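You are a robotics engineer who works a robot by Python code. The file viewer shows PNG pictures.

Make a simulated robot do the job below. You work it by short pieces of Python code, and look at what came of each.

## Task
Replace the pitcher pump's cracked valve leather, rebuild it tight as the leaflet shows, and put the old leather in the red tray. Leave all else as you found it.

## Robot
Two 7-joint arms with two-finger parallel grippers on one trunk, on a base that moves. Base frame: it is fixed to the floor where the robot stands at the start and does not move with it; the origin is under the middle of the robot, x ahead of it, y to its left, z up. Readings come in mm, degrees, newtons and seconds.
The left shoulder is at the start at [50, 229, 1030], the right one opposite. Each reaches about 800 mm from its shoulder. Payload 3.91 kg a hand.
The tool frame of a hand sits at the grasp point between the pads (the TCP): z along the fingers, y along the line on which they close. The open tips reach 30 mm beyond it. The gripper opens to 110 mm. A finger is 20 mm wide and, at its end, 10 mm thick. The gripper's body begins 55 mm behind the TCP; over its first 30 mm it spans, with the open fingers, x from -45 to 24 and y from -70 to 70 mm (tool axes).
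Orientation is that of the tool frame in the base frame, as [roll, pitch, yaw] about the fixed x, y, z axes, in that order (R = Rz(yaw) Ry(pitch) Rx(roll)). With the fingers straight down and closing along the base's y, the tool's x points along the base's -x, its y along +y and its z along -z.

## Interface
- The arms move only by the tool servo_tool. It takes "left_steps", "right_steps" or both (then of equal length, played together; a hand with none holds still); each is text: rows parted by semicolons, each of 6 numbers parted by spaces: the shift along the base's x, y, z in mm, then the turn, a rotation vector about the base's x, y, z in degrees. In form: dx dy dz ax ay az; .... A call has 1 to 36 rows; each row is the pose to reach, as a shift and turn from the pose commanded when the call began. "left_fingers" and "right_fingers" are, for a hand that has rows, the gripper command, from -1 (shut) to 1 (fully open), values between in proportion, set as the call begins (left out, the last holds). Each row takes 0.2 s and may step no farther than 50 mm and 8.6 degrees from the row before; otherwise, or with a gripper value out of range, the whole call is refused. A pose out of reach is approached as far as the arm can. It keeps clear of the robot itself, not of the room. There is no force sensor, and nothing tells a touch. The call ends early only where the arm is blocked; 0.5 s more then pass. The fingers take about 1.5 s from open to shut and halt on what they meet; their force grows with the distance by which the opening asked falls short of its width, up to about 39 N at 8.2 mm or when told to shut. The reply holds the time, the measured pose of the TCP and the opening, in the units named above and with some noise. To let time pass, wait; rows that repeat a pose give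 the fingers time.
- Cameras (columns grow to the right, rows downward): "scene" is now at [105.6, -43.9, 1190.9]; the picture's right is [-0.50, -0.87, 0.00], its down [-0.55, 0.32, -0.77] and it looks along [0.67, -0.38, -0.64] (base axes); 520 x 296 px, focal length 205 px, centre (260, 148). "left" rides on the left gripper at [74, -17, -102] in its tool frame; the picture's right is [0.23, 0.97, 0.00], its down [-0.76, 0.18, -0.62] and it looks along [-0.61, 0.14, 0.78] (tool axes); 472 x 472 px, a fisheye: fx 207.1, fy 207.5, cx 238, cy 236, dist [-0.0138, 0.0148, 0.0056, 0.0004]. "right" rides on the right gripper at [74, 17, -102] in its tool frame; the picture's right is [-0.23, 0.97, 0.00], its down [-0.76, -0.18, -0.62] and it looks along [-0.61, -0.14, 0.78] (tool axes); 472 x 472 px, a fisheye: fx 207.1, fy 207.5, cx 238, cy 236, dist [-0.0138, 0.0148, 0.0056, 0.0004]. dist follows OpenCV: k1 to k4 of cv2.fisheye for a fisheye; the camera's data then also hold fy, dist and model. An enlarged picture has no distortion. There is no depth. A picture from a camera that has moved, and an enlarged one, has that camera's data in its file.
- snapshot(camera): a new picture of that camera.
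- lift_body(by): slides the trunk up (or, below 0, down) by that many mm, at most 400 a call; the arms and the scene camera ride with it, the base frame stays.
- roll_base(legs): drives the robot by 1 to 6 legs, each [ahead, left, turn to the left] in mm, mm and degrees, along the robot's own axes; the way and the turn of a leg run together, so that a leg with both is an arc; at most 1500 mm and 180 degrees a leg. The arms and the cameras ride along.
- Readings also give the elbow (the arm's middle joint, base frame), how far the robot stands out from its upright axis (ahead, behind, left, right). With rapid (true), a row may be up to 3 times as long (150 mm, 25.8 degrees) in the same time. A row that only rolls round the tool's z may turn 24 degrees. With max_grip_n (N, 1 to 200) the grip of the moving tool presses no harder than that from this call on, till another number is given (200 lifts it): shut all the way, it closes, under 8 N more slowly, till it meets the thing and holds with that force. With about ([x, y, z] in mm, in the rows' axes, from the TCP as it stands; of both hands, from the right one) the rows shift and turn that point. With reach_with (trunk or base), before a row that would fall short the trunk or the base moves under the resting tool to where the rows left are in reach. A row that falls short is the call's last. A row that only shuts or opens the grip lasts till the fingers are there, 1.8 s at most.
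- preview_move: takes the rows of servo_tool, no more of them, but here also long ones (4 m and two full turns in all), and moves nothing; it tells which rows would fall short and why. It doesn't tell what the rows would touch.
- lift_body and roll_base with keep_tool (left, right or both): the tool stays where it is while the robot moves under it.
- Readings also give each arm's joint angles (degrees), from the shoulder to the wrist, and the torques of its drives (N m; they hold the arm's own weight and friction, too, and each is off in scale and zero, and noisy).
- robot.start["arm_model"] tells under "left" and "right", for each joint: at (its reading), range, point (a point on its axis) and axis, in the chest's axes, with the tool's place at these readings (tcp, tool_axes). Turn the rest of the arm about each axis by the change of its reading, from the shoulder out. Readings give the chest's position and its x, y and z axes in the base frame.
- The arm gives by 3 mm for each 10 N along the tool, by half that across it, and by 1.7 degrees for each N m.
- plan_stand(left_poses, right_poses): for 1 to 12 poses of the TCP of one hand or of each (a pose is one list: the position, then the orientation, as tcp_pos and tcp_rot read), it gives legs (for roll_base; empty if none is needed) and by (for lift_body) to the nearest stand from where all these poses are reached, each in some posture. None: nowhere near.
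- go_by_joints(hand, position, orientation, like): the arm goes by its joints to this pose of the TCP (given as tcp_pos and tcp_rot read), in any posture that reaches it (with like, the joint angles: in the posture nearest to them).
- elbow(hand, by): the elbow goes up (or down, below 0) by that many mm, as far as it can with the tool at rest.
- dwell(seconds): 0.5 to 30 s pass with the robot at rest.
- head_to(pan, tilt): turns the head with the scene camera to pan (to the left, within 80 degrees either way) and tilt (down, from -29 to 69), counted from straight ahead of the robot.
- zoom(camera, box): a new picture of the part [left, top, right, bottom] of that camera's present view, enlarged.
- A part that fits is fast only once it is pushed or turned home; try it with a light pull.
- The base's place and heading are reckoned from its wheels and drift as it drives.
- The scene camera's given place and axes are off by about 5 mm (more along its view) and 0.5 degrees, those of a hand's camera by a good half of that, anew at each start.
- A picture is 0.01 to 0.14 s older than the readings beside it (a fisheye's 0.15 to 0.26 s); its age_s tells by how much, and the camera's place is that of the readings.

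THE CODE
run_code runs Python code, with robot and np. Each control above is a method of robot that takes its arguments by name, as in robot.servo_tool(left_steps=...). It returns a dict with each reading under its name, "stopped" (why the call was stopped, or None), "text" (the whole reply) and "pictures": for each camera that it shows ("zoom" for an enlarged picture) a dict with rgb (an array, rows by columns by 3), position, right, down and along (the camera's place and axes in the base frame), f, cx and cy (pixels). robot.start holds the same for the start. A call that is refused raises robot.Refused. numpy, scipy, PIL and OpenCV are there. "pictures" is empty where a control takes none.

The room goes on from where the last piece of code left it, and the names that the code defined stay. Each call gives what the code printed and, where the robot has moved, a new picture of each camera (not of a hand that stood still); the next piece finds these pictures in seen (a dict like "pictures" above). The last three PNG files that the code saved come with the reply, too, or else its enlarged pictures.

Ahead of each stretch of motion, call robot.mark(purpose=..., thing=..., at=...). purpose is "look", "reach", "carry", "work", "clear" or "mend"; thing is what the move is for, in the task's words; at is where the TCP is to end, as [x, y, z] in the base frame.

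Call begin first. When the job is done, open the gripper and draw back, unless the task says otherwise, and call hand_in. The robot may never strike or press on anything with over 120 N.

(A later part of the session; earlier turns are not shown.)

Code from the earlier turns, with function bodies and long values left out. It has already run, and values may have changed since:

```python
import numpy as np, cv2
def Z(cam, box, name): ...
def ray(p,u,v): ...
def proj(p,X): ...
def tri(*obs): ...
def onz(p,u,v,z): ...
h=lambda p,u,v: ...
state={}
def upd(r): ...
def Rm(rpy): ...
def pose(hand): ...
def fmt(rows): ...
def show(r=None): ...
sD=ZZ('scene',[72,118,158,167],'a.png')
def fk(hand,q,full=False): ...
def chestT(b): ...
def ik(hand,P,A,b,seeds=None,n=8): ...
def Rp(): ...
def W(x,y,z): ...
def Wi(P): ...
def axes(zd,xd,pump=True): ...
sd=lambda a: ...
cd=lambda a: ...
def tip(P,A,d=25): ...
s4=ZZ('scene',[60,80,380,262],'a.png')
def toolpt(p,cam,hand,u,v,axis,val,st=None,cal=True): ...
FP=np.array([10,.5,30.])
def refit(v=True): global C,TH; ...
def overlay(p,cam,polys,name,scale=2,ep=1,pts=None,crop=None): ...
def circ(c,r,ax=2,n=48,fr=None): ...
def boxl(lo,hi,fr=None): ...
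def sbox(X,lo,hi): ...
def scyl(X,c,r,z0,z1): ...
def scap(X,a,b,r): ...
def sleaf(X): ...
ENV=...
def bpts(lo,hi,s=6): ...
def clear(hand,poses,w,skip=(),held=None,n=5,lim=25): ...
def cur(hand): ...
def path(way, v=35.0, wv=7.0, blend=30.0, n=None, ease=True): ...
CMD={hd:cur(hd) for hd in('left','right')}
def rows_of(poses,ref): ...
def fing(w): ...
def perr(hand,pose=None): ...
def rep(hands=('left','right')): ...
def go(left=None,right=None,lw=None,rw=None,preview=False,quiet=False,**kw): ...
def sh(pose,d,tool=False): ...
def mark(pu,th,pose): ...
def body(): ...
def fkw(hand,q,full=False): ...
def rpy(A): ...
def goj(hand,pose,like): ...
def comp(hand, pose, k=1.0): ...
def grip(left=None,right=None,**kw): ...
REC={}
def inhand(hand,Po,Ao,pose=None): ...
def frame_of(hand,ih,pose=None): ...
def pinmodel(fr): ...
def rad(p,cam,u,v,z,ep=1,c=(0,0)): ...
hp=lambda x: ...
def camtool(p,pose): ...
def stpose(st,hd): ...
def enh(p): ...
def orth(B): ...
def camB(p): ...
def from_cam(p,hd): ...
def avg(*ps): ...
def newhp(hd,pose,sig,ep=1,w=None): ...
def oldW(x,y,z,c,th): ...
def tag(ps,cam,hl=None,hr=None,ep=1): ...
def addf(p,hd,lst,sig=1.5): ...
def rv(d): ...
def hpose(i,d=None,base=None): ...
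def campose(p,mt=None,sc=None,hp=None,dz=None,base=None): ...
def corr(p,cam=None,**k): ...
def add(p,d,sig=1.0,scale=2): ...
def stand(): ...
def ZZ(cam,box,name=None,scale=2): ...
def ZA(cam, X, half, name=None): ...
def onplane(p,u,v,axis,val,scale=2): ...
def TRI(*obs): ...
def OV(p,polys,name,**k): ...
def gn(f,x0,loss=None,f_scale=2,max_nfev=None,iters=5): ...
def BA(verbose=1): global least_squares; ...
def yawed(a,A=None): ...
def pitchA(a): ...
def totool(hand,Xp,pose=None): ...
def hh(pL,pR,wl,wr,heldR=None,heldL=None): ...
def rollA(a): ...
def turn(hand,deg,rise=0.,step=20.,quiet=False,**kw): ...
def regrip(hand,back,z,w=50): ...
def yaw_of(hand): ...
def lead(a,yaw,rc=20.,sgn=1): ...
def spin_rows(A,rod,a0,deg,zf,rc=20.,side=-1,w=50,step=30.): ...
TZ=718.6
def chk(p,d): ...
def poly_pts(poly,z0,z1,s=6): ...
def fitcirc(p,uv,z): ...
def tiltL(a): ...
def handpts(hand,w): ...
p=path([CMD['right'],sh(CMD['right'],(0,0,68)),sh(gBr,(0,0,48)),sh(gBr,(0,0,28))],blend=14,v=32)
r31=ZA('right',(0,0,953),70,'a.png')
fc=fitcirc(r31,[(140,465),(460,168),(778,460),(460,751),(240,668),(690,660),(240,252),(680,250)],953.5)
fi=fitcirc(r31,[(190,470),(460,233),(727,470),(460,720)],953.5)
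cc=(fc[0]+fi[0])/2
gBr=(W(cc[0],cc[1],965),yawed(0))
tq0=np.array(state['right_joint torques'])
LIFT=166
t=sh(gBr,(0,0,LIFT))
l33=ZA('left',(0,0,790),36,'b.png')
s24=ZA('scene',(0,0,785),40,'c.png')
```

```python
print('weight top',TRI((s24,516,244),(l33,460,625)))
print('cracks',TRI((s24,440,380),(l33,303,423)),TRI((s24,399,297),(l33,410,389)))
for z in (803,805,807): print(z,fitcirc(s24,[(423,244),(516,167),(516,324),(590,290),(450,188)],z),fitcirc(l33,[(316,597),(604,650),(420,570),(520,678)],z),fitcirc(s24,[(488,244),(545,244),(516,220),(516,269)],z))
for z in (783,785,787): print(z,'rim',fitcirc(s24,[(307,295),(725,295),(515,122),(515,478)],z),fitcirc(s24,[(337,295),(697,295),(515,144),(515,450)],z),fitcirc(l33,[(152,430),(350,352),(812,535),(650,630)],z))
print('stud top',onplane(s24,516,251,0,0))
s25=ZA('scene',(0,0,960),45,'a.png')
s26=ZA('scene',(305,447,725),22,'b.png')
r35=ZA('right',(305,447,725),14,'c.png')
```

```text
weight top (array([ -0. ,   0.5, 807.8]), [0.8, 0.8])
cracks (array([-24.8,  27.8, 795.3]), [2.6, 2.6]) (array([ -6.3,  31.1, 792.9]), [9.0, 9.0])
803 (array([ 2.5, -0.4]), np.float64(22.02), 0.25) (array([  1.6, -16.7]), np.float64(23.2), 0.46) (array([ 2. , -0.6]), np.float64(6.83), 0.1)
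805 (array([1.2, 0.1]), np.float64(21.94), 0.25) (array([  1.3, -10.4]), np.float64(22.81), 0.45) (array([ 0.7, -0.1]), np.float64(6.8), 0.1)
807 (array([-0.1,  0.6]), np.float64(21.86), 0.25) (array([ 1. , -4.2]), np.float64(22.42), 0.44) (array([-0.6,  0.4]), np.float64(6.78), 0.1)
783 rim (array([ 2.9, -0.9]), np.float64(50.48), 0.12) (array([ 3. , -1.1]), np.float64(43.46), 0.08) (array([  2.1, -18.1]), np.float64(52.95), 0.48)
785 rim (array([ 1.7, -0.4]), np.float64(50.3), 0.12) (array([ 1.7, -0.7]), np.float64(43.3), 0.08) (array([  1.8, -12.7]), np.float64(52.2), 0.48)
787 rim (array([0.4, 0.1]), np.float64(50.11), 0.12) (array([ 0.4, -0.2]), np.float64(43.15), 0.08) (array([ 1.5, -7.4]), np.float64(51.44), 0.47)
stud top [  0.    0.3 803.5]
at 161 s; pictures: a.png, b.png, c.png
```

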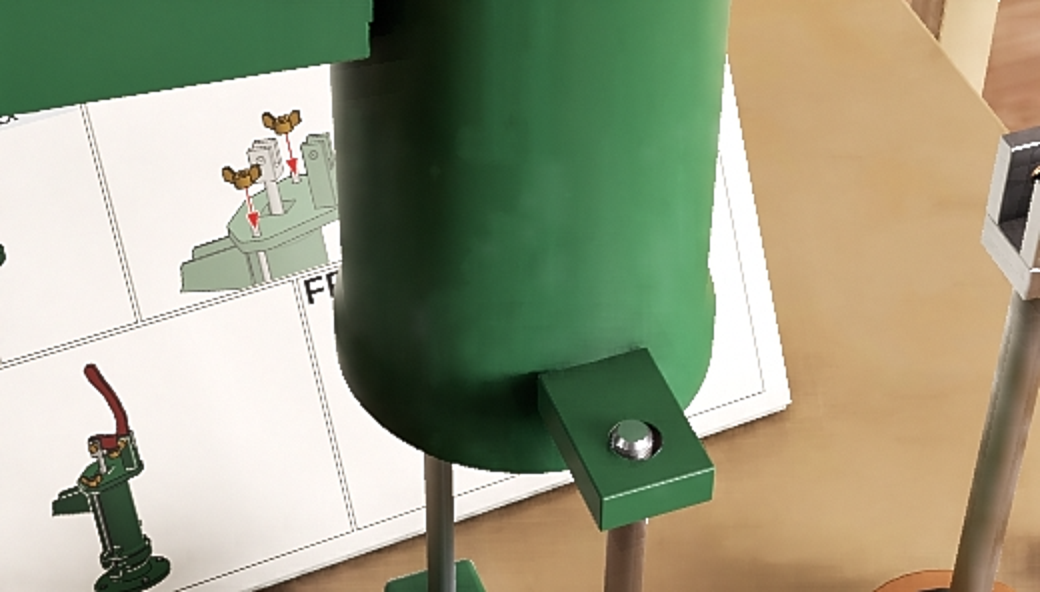

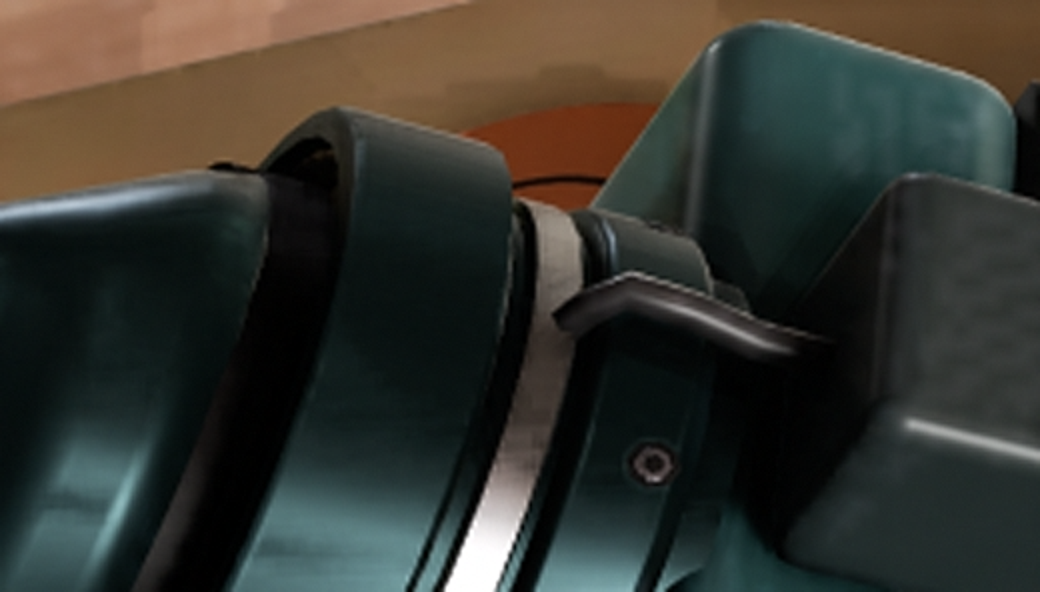

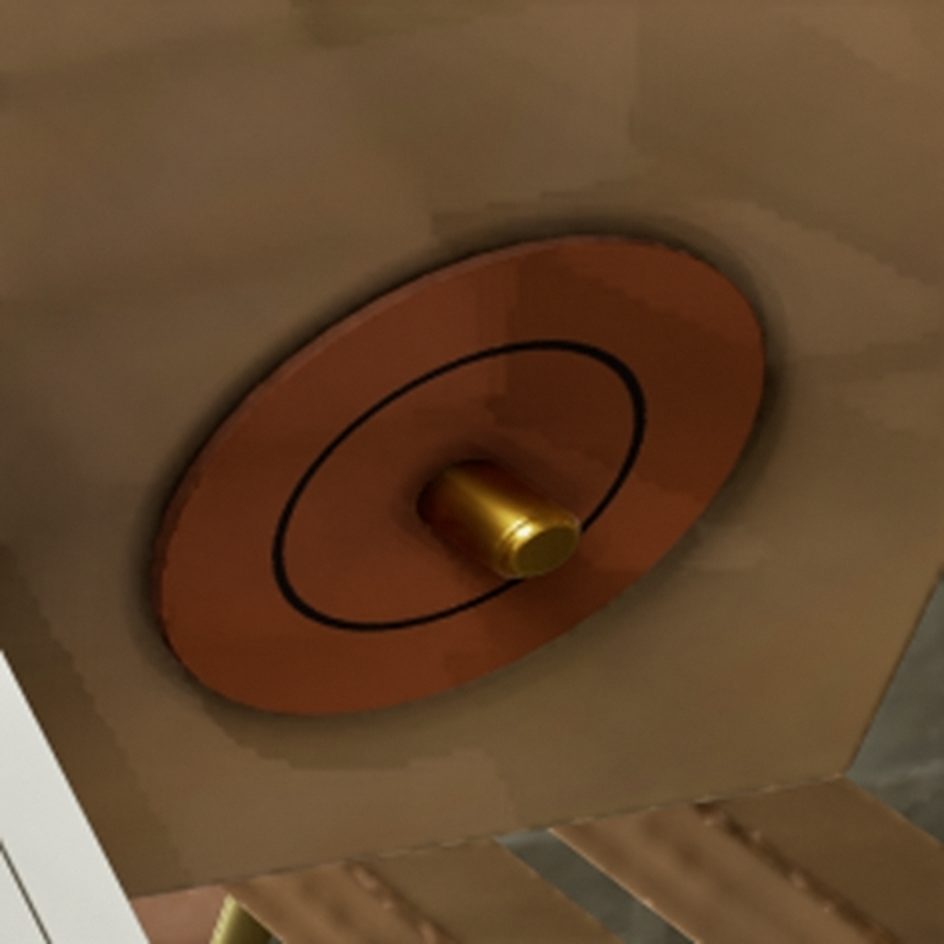

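```python
def zforr(p,u,v,r,c=(0,0),lo=700,hi=1000):
    zs=np.arange(lo,hi,.1); o,d=ray(campose(p),(u+.5)/2-.5,(v+.5)/2-.5); o=Wi(o); d=Rp().T@d
    X=o+d*((zs-o[2])/d[2])[:,None]; e=np.hypot(X[:,0]-c[0],X[:,1]-c[1])-r; i=np.where(np.diff(np.sign(e)))[0]; return zs[i]
print('weight bottom',zforr(s24,516,378,21.9),'barrel bottom',zforr(s25,520,472,42),'leather edge far',zforr(s24,515,160,42))
for z in(721,723): print(z,fitcirc(r35,[(160,600),(300,715),(560,625),(765,360),(600,240),(330,335)],z),fitcirc(r35,[(278,565),(360,628),(640,415),(550,344),(400,390)],z))
print('stud',TRI((r35,546,549),(sD,485,233)),TRI((r35,546,549),(s4,193,294)))
BZ=947.
ENV['barrel']=lambda X:scyl(X,(0,0),42,BZ,1120)
ENV['spout']=lambda X:sbox(X,(-21,35,1050),(21,115,1104))
ENV['lugs']=lambda X:sbox(X,(-74,-12,968),(74,12,979))
ENV['cup']=lambda X:np.minimum(scyl(X,(0,0),50,735,781.5),np.maximum(scyl(X,(0,0),50,735,787.7),43.2-np.hypot(X[:,0],X[:,1])))
ENV['ears']=lambda X:np.minimum(sbox(X,(48,-13,765),(75,13,780)),sbox(X,(-75,-13,765),(-48,13,780)))
for a in (40,45,50):
    A=tiltL(a); g=tip(W(0,-6,784.5+10*sd(a)),A,30)
    print(a,clear('left',[g,sh(g,(0,0,28)),sh(g,(0,80,30))],58,n=9,lim=40))
```

```text
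weight bottom [714.9 783.7] barrel bottom [853.9 950.9] leather edge far [782.6 894.2]
721 (array([308.9, 452.7]), np.float64(42.81), 0.64) (array([310. , 453.7]), np.float64(25.78), 0.12)
723 (array([307.4, 451. ]), np.float64(42.64), 0.63) (array([308.5, 452. ]), np.float64(25.68), 0.12)
stud (array([307.1, 450.4, 743.2]), [1.1, 1.1]) (array([308.4, 452.5, 740.8]), [1.4, 1.4])
40 [('body/barrel', 0.3, 1), ('finger/cup', 3.0, 0), ('wrist/spout', 8.9, 1), ('finger/ears', 10.1, 0), ('finger/rods', 13.2, 0), ('wrist/barrel', 13.4, 1), ('body/rods', 26.3, 0), ('body/lugs', 36.1, 1)]
45 [('finger/cup', 3.0, 0), ('finger/ears', 10.1, 0), ('body/barrel', 10.2, 1), ('finger/rods', 14.2, 0), ('wrist/spout', 24.0, 1), ('wrist/barrel', 25.2, 1), ('body/rods', 33.2, 0)]
50 [('finger/cup', 3.0, 0), ('finger/ears', 10.1, 0), ('finger/rods', 15.4, 0), ('body/barrel', 20.3, 1), ('wrist/barrel', 36.4, 1), ('body/rods', 39.7, 0)]
at 161 s; pictures: none, as the robot has not moved
```

```python
BZ=950.
AT=tiltL(50)
gW=tip(W(0,-6,785.3+10*sd(50)),AT,30)
p=path([CMD['left'],sh(gW,(0,110,32)),sh(gW,(0,32,14))],blend=25,v=32)
print(len(p),clear('left',p+[gW],58,n=8,lim=35))
dW=(gW[0]+Rp()@np.array([15,122,TZ-783.3]),AT)
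go(p+[gW,sh(gW,(0,0,28)),sh(gW,(10,80,28)),dW],None,preview=True)
mark('reach','weight',gW)
go(p,None,lw=58)
l34=ZA('left',(0,0,795),70,'a.png')
s27=ZA('scene',(0,20,795),45,'b.png')
r36=ZA('right',(-6,285,740),45,'c.png')
```

```text
9 [('finger/cup', 3.7, 9), ('finger/ears', 10.4, 9), ('finger/rods', 15.4, 9)]
13 rows: every row is in reach
left tcp(pump) [ -0.16  48.64 825.1 ] w 58.0 meas-cmd [-0.16 -0.34 -1.14] [-0.1   0.26  0.31] q [77, 34, -115, 95, 99, -10, -26]
t 163.0 stopped None chest z 1172.3
at 163 s; pictures: scene, left, a.png, b.png, c.png
```

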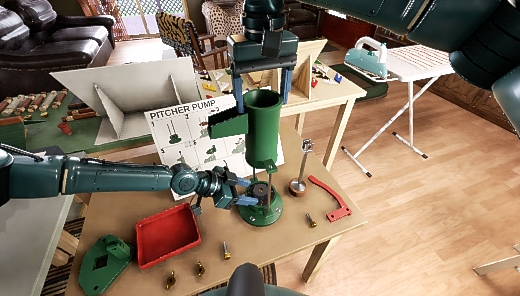

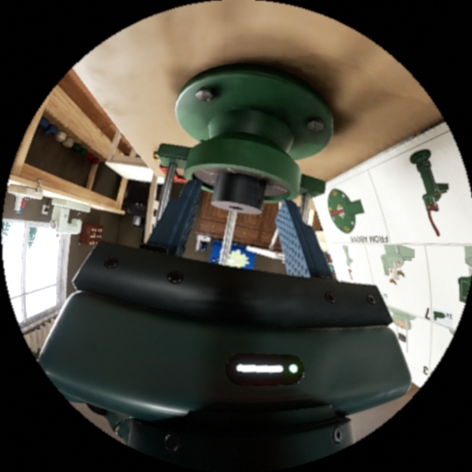

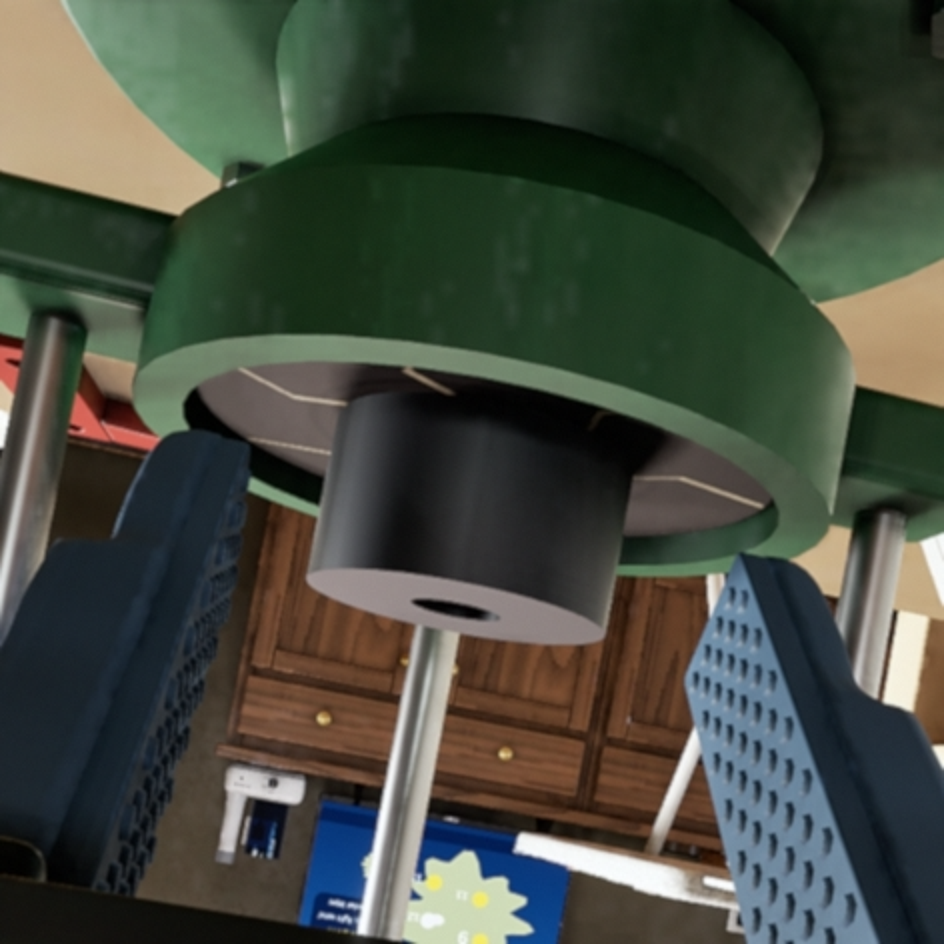

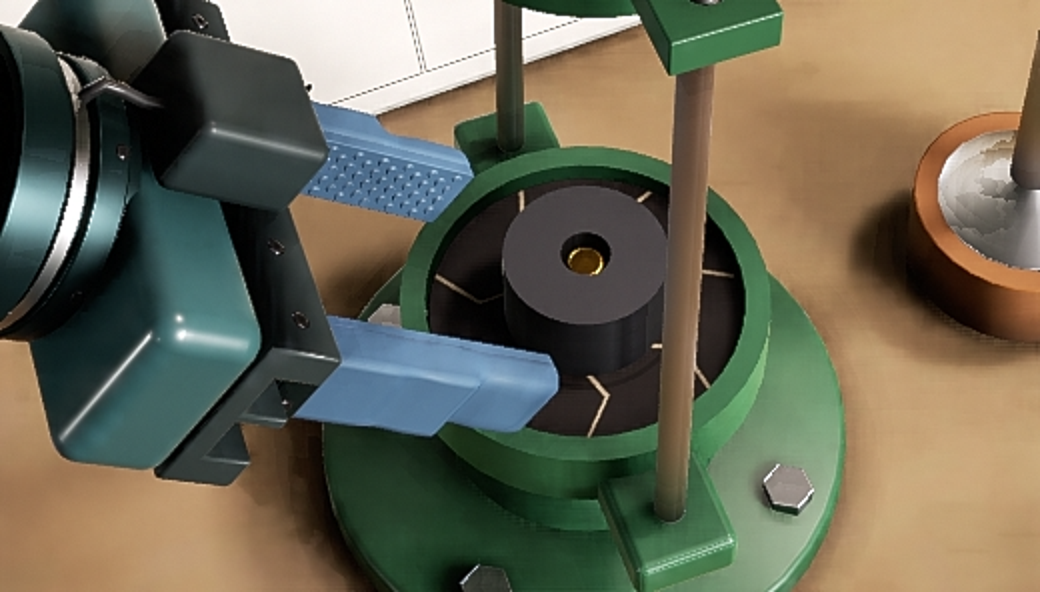

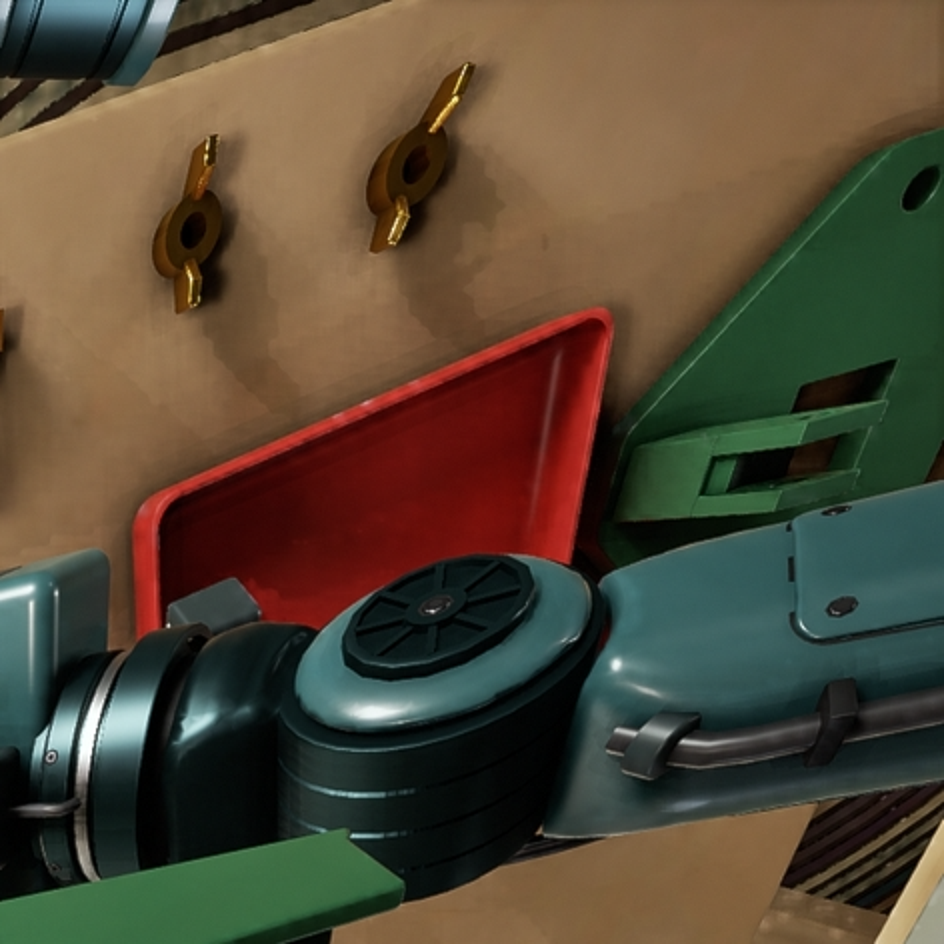

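```python
print('weight top',TRI((s27,585,254),(l34,456,609)), onplane(l34,456,609,1,0.3))
P,A=CMD['left']; q=campose(s27)
print([(proj(q,P+A@[sx*FP[0],58/2+FP[1],FP[2]])+.5)*2-.5 for sx in(-1,1)])
print('tray corners',TRI((r36,148,508),(s4,455,514)),onplane(r36,604,315,2,747),onplane(r36,148,508,2,747))
go(path([CMD['left'],gW],n=5),None,quiet=True)
grip(0,None)
REC['weight_in']=CMD['left']; tq0=np.array(state['left_joint torques'])
l35=ZZ('left',[150,130,330,310],'a.png')
s28=ZA('scene',(0,20,795),45,'b.png')
```

```text
weight top (array([ -0.2,   0.8, 807.8]), [0.5, 0.5]) [  0.3   0.3 808. ]
[array([479.8, 168.9]), array([436.9, 216. ])]
tray corners (array([-57. , 201.5, 748.3]), [1.9, 1.9]) [-74.8 354.9 747. ] [-57.9 200.2 747. ]
left tcp(pump) [  1.11  17.05 811.3 ] w 43.5 meas-cmd [ 1.11  0.07 -0.94] [-0.1   0.32  0.13] q [76, 28, -115, 89, 99, -9, -25]
t 165.4 stopped None chest z 1170.4
at 165 s; pictures: scene, left, a.png, b.png
```

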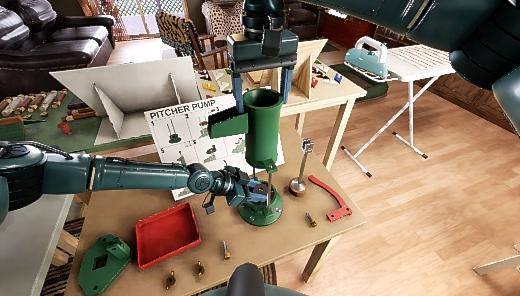

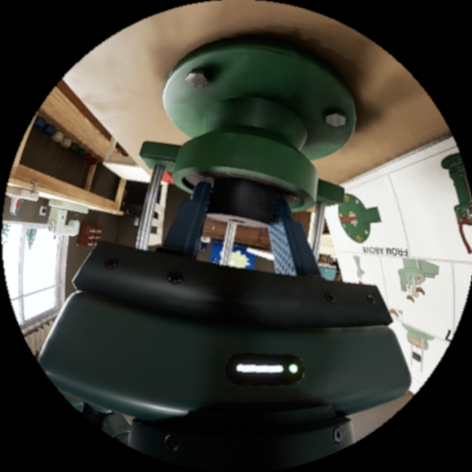

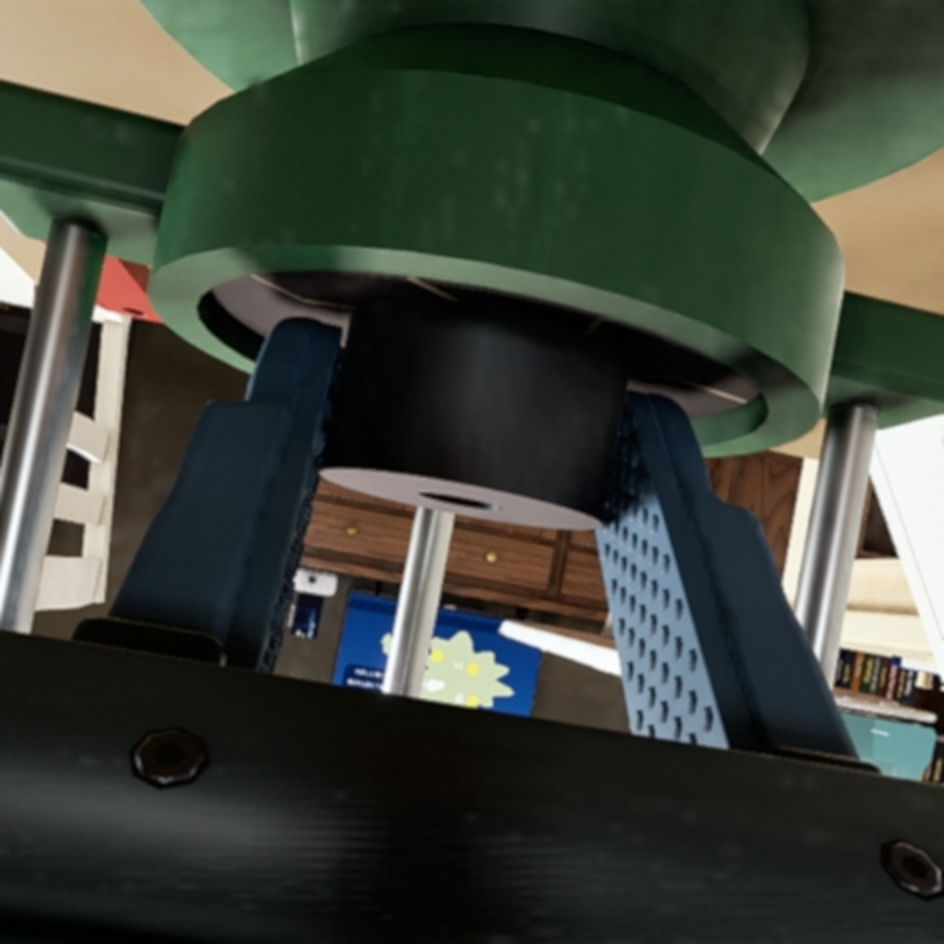

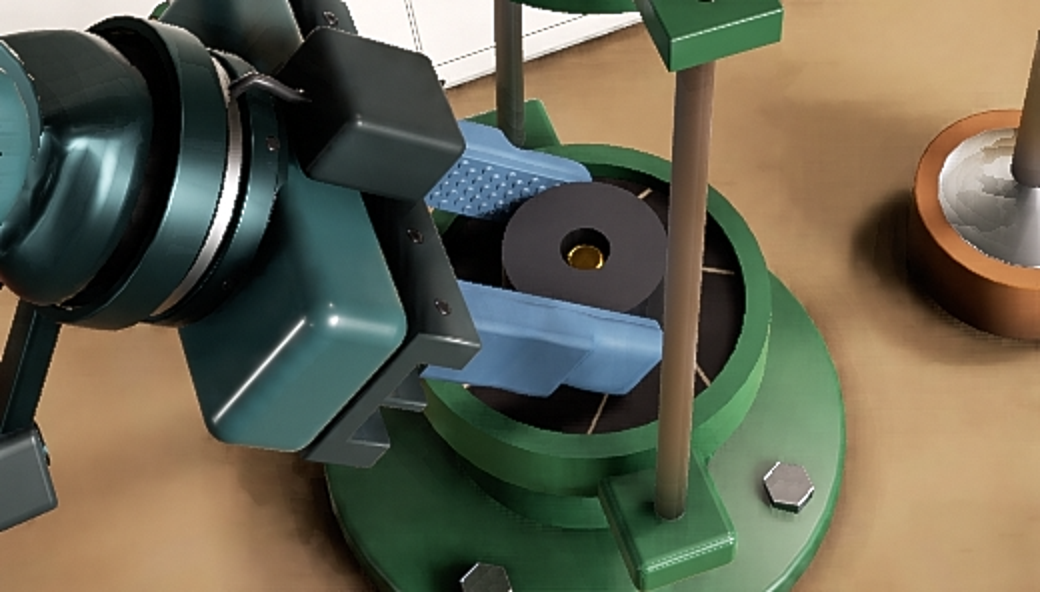

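```python
t=sh(gW,(0,0,27)); mark('work','weight',t)
go(path([gW,t],n=5),None)
print(np.array(state['left_joint torques'])-tq0)
l36=ZZ('left',[150,100,330,280],'a.png')
s29=ZA('scene',(0,20,795),45,'b.png')
```

```text
left tcp(pump) [  0.59  16.38 839.  ] w 43.5 meas-cmd [ 0.59 -0.6  -0.24] [-0.1   0.32  0.33] q [81, 29, -117, 92, 96, -10, -19]
t 166.8 stopped None chest z 1170.4
[ 2.5 -0.   1.9  0.1  0.1  0.7 -0.1]
at 167 s; pictures: scene, left, a.png, b.png
```

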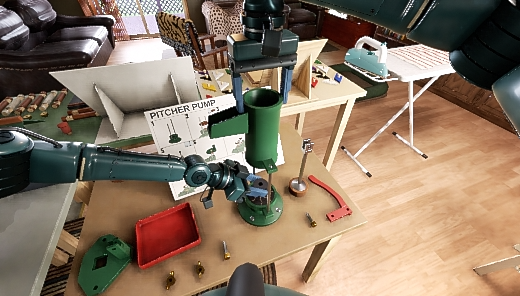

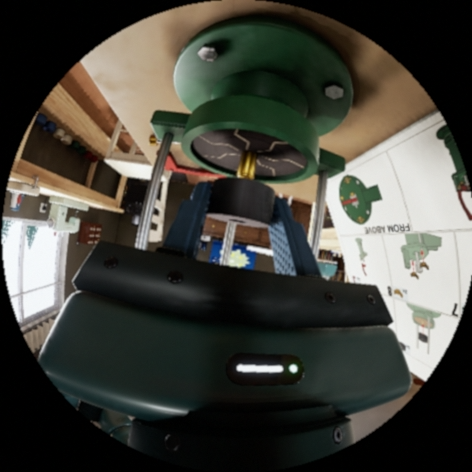

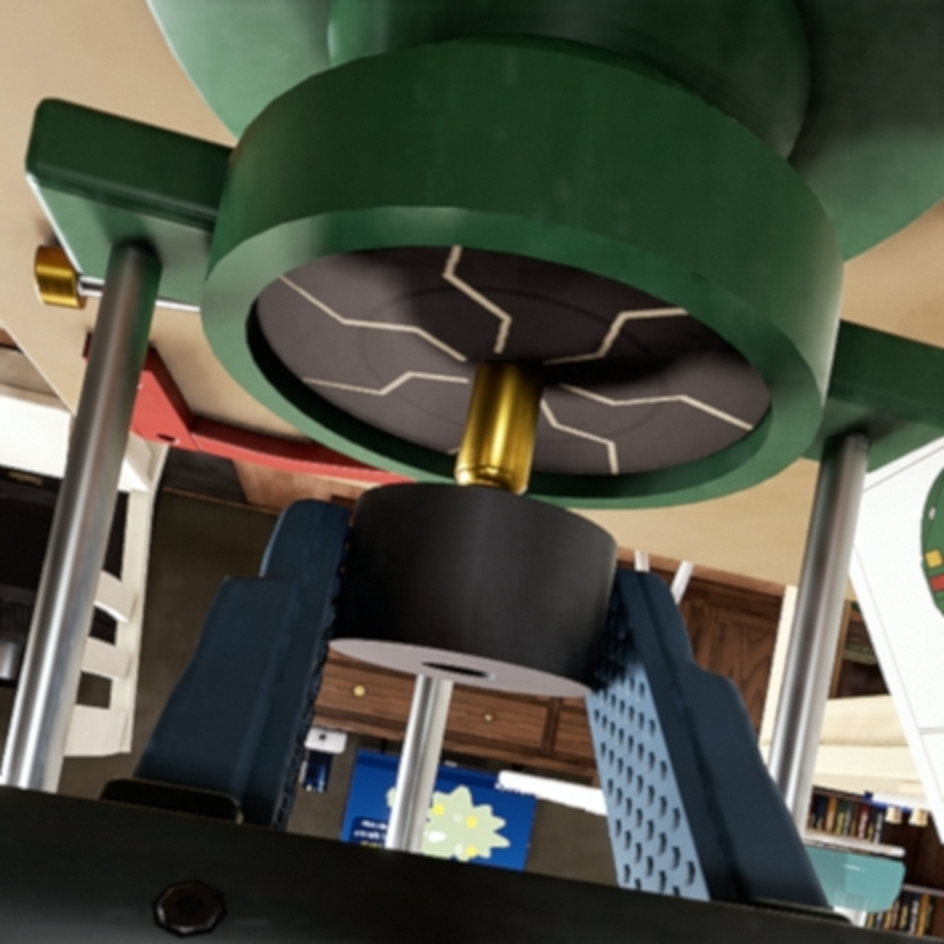

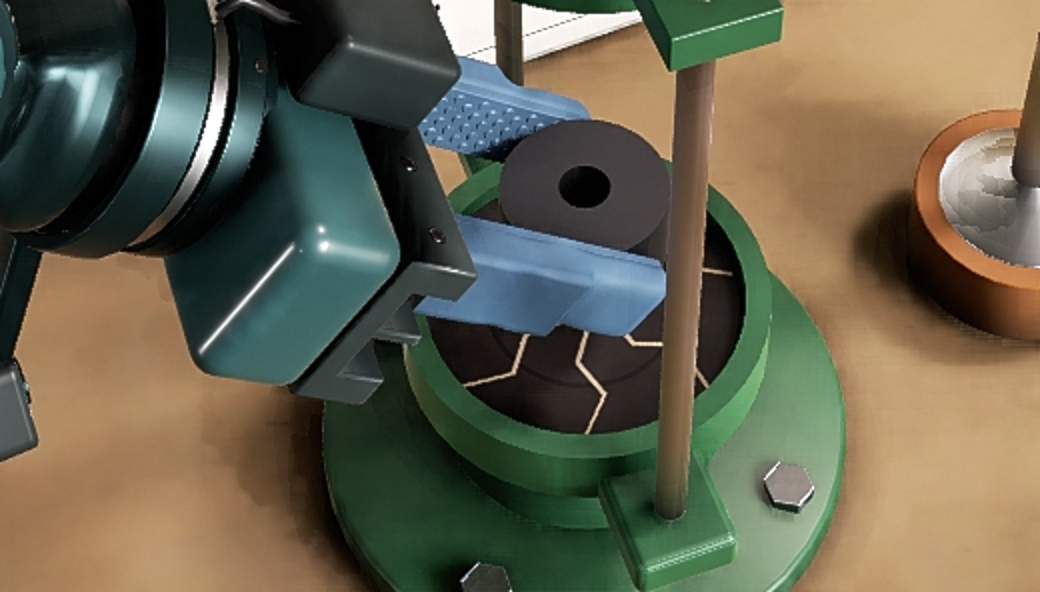

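```python
def stray(X):
    a=np.radians(8.5); Y=X-[-5,286,0]; Y=np.stack([Y[:,0]*np.cos(a)+Y[:,1]*np.sin(a),-Y[:,0]*np.sin(a)+Y[:,1]*np.cos(a),Y[:,2]],1)
    return np.maximum(sbox(Y,(-66,-80,TZ),(66,80,748.5)),-sbox(Y,(-57,-71,TZ+4),(57,71,900)))
ENV['tray']=stray
ENV['stud']=lambda X:scyl(X,(0,0),6,780,803.5)
t=np.linspace(0,2*np.pi,30)
HELD_W=totool('left',np.vstack([np.stack([r*np.cos(t),r*np.sin(t),0*t+z],1) for z in(783.3,795,807.5) for r in(7,14,22)]),gW)
dW=(gW[0]+Rp()@np.array([10,120,TZ+0.5-783.3]),AT)
p=path([CMD['left'],sh(gW,(8,112,28)),sh(dW,(0,0,45)),sh(dW,(0,0,7))],blend=16,v=30)
p+=path([p[-1],dW],n=3,ease=False)
print(len(p),clear('left',p,44,held=HELD_W,n=9,lim=35))
go(p,None,preview=True)
mark('carry','weight',dW)
tq0=np.array(state['left_joint torques'])
go(p,None)
l37=ZZ('left',[150,100,330,280],'a.png')
s30=ZA('scene',(10,150,760),60,'b.png')
```

```text
12 [('held/table', 0.5, 11), ('finger/table', 2.5, 11), ('held/stud', 6.9, 0), ('cam/tray', 14.5, 11), ('body/tray', 16.8, 11), ('cam/table', 18.5, 11), ('finger/stud', 19.8, 0), ('held/cup', 22.7, 0), ('held/flange', 23.5, 7)]
12 rows: every row is in reach
left tcp(pump) [ 10.02 137.02 748.4 ] w 43.5 meas-cmd [0.02 0.04 0.36] [-0.1   0.26  0.31] q [53, 45, -94, 87, 118, -20, -68]
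t 169.6 stopped None chest z 1170.9
at 170 s; pictures: scene, left, a.png, b.png
```

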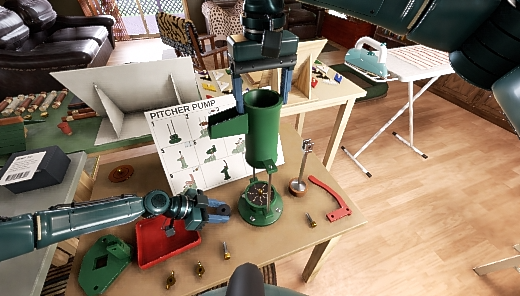

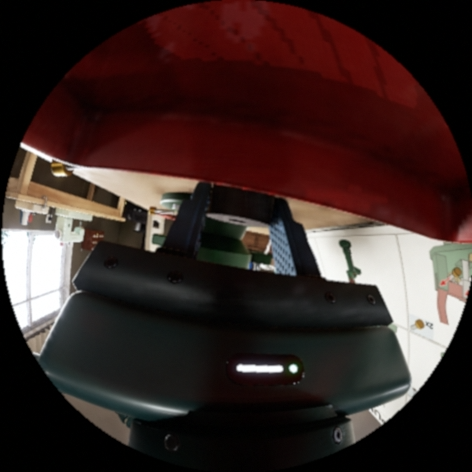

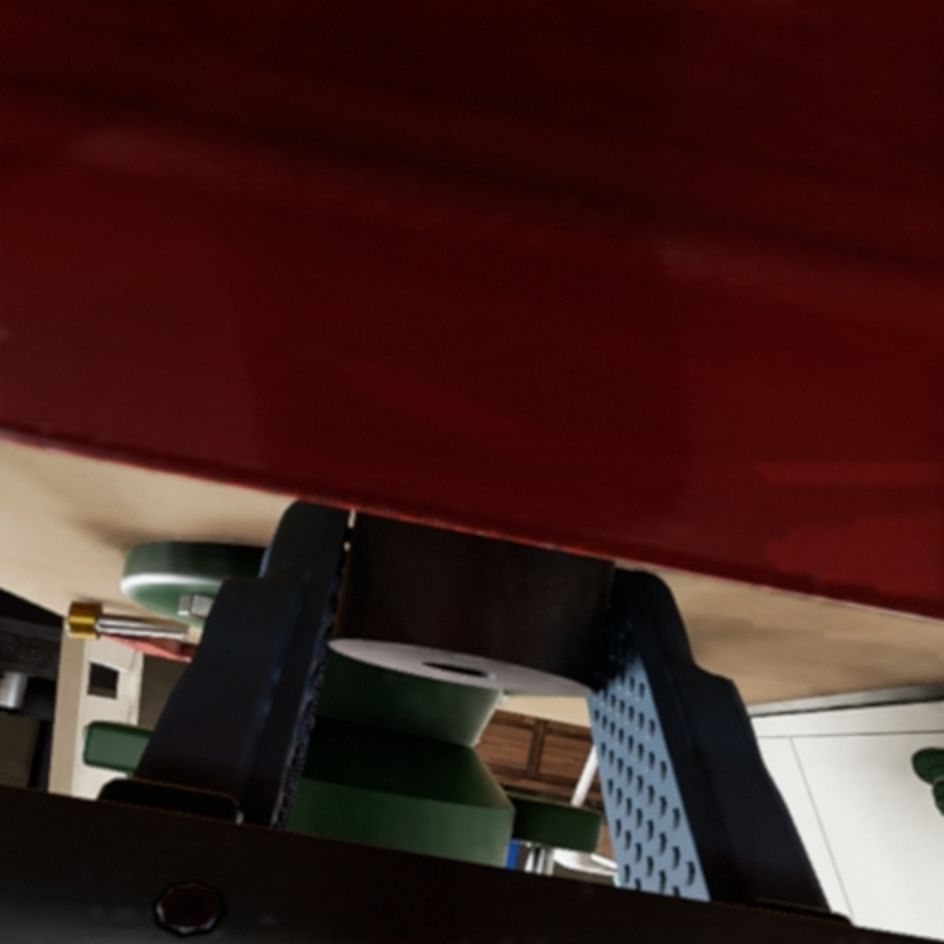

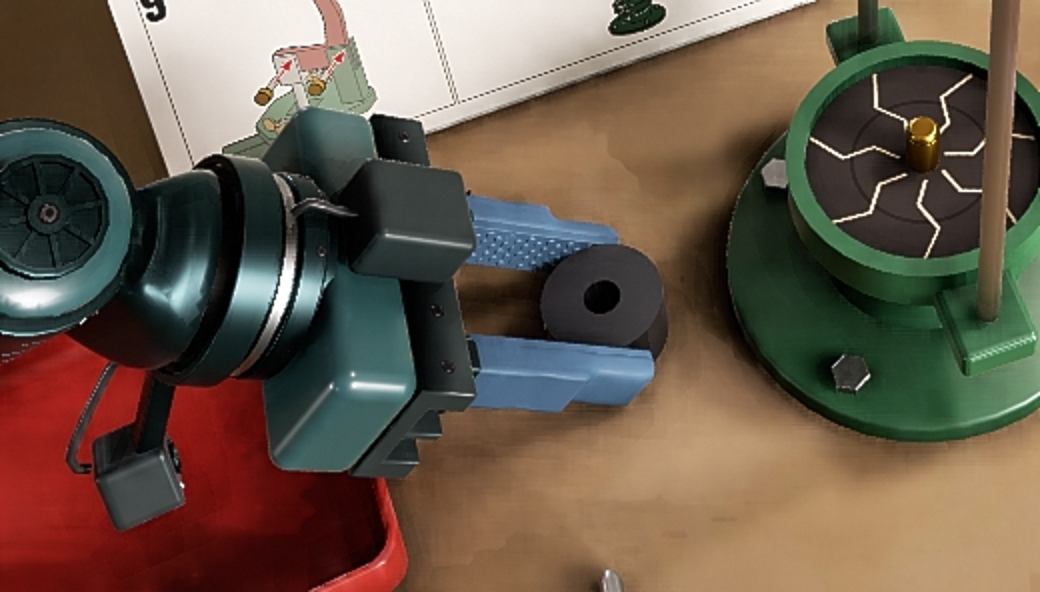

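```python
REC['weight_down']=CMD['left']
ENV['weightT']=lambda X:scyl(X,(10,120),22,TZ,TZ+24.5)
mark('clear','weight',dW)
grip(54,None,quiet=True)
s31=ZA('scene',(10,150,760),60)
gL=sh(gW,(0,-1,0))
p=path([CMD['left'],sh(dW,(0,0,40)),sh(gL,(5,85,22)),sh(gL,(0,25,12)),gL],blend=14,v=28)
print(len(p),clear('left',p,54,n=9,lim=30))
mark('reach','old leather',gL)
go(p[:4],None,quiet=True)
go(p[4:],None,lw=34,quiet=True)
grip(0,None)
REC['leather_in']=CMD['left']
l38=ZZ('left',[170,130,310,270],'a.png')
s32=ZA('scene',(0,20,795),45,'b.png')
```

```text
9 [('finger/cup', 3.8, 8), ('finger/weightT', 5.0, 0), ('finger/table', 12.0, 0), ('finger/ears', 12.2, 8), ('finger/rods', 16.6, 8), ('finger/stud', 21.0, 8), ('cam/tray', 24.0, 0), ('body/tray', 26.1, 0), ('cam/table', 28.0, 0)]
left tcp(pump) [ -0.62  16.43 811.5 ] w 10.4 meas-cmd [-0.62  0.45 -0.74] [-0.2  -0.    0.31] q [78, 27, -118, 89, 100, -8, -25]
t 173.7 stopped None chest z 1170.5
at 174 s; pictures: scene, left, a.png, b.png
```

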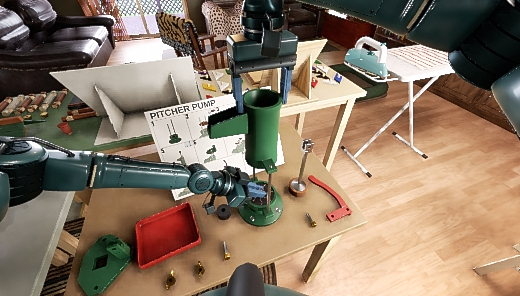

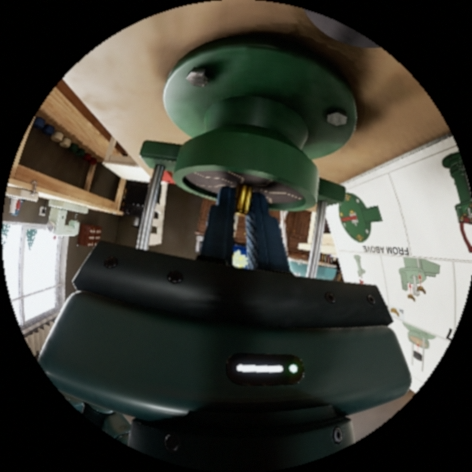

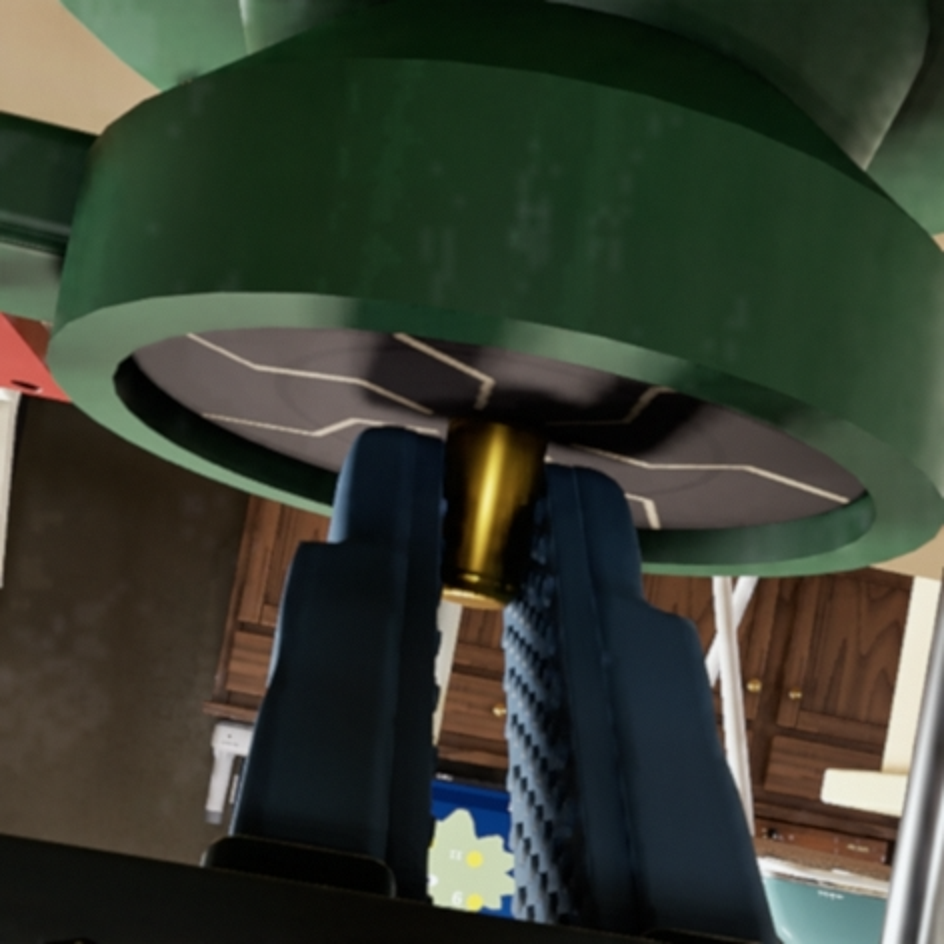

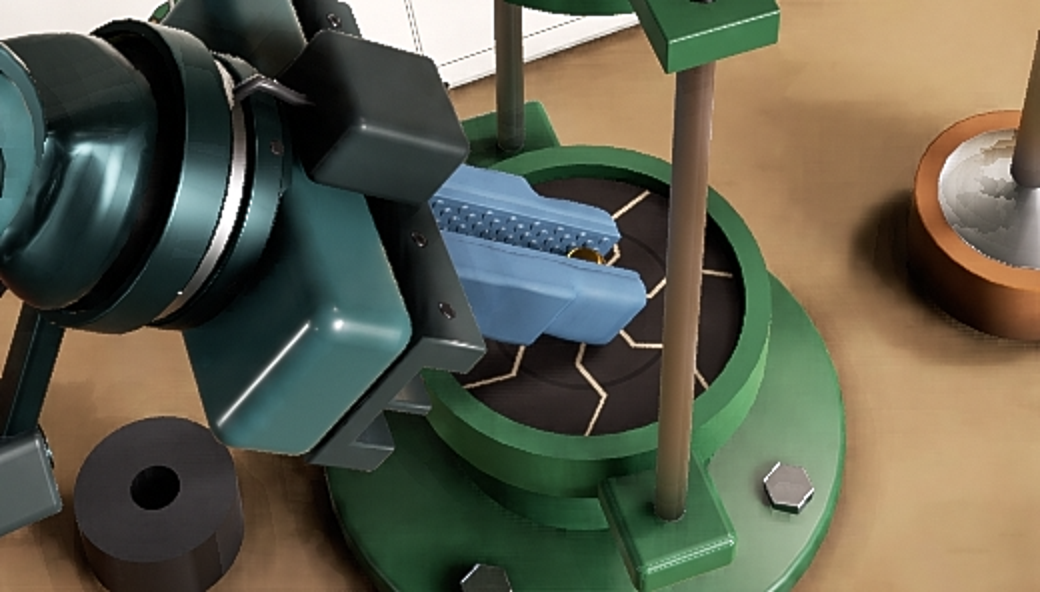

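```python
t=sh(gL,(0,0,22)); mark('work','old leather',t)
go(path([gL,t],n=5),None)
l39=ZZ('left',[170,100,310,240],'a.png')
s33=ZA('scene',(0,20,795),45,'b.png')
del ENV['stud']
tt=np.linspace(0,2*np.pi,48)
HELD_L=totool('left',np.vstack([np.stack([r*np.cos(tt),r*np.sin(tt),0*tt+z],1) for z in(779.3,783.3) for r in(20,42)]),gL)
IH_L=totool('left',[[0,0,779.3]],gL)[0]; print(IH_L)
def at_leather(cen,A): return (W(*cen)-A@IH_L,A)
def tiltAz(a,az): return rv([0,0,az])@pitchA(a)
ENV['cup']=lambda X:np.minimum(scyl(X,(0,0),50,735,779.3),np.maximum(scyl(X,(0,0),50,735,787.7),43.2-np.hypot(X[:,0],X[:,1])))
dL=at_leather((-3,286,729.5),tiltAz(42,5))
p=path([CMD['left'],sh(gL,(0,95,26)),at_leather((-5,250,815),tiltAz(43,-25)),at_leather((-3,286,790),tiltAz(42,5)),dL],blend=18,v=35)
print(len(p),clear('left',p,11,held=HELD_L,n=10,lim=35))
go(p,None,preview=True)
```

```text
left tcp(pump) [ -1.34  16.54 832.9 ] w 10.4 meas-cmd [-1.34  0.56 -1.34] [-0.   -0.    0.31] q [82, 28, -120, 92, 98, -7, -20]
t 175.1 stopped None chest z 1170.5
[15.  -0.  33.4]
21 [('held/tray', 1.1, 20), ('held/table', 5.1, 20), ('finger/tray', 12.8, 20), ('held/cup', 14.1, 0), ('finger/table', 16.8, 20), ('held/rods', 17.4, 0), ('finger/cup', 21.1, 1), ('held/ears', 22.6, 0), ('cam/nut2', 30.4, 20), ('body/barrel', 33.1, 0)]
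21 rows: every row is in reach
at 175 s; pictures: scene, left, a.png, b.png
```

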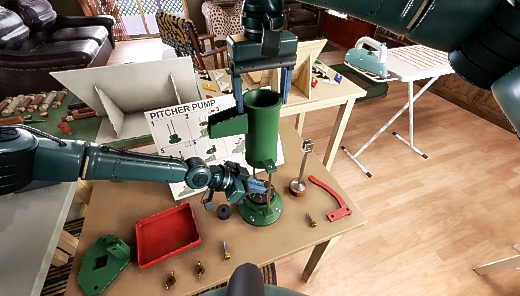

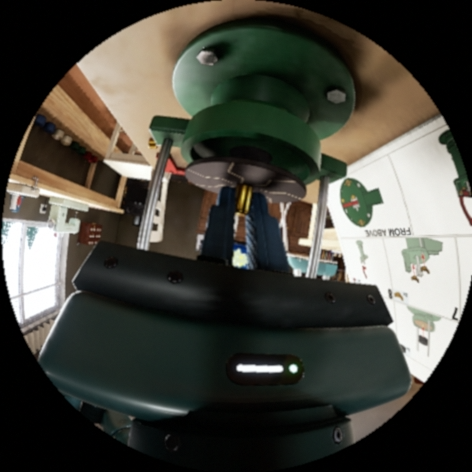

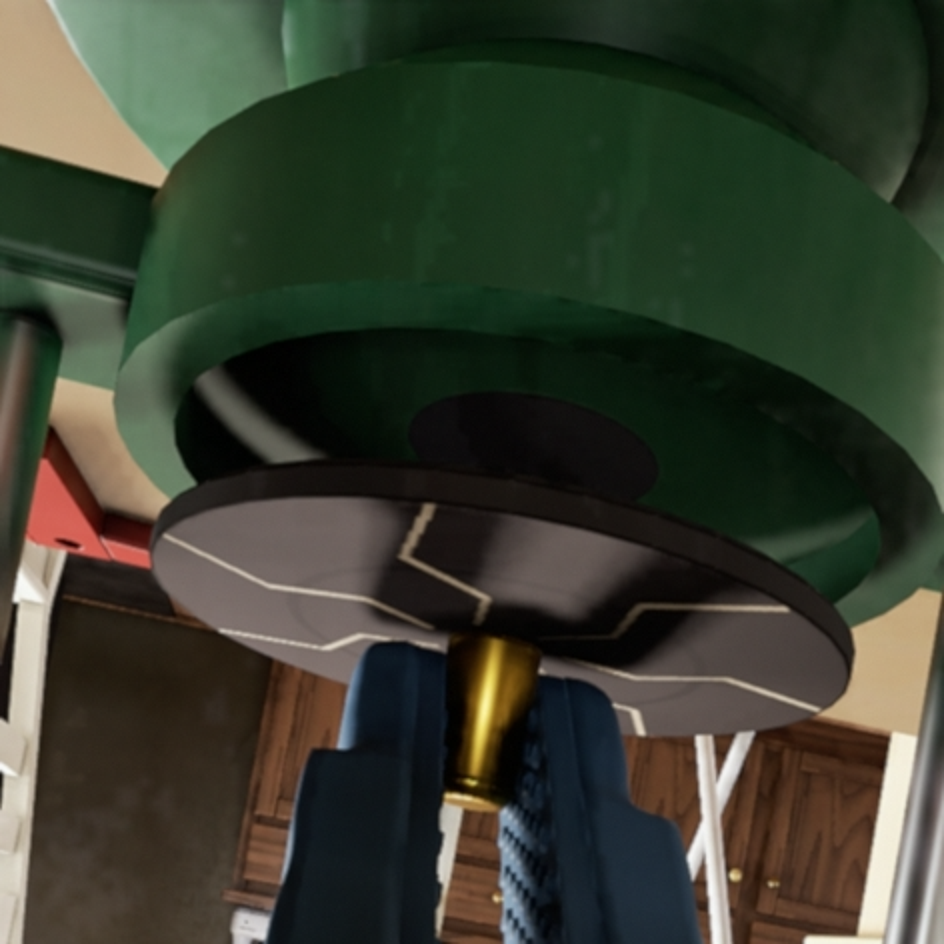

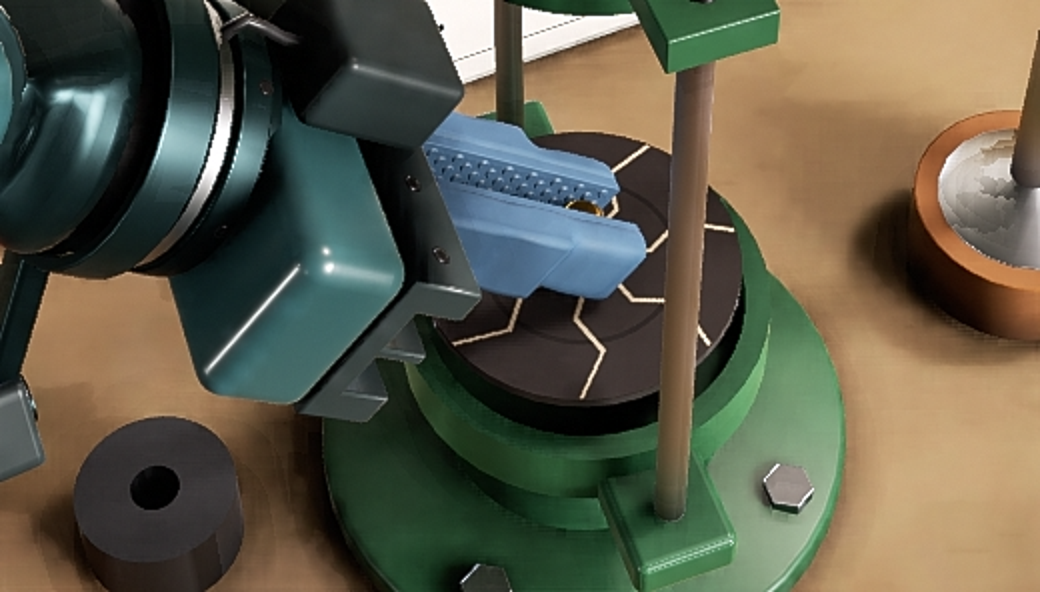

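```python
mark('carry','old leather',dL)
go(p,None)
l40=ZZ('left',[130,90,350,310],'a.png')
s34=ZA('scene',(0,286,740),50,'b.png')
r37=ZA('right',(0,286,735),40,'c.png')
```

```text
left tcp(pump) [-13.52 284.73 763.6 ] w 10.4 meas-cmd [ 0.68 -0.29 -0.75] [-0.21 -0.12  0.11] q [28, 52, -77, 119, -3, -81, 101]
t 179.7 stopped None chest z 1170.4
at 180 s; pictures: scene, left, a.png, b.png, c.png
```

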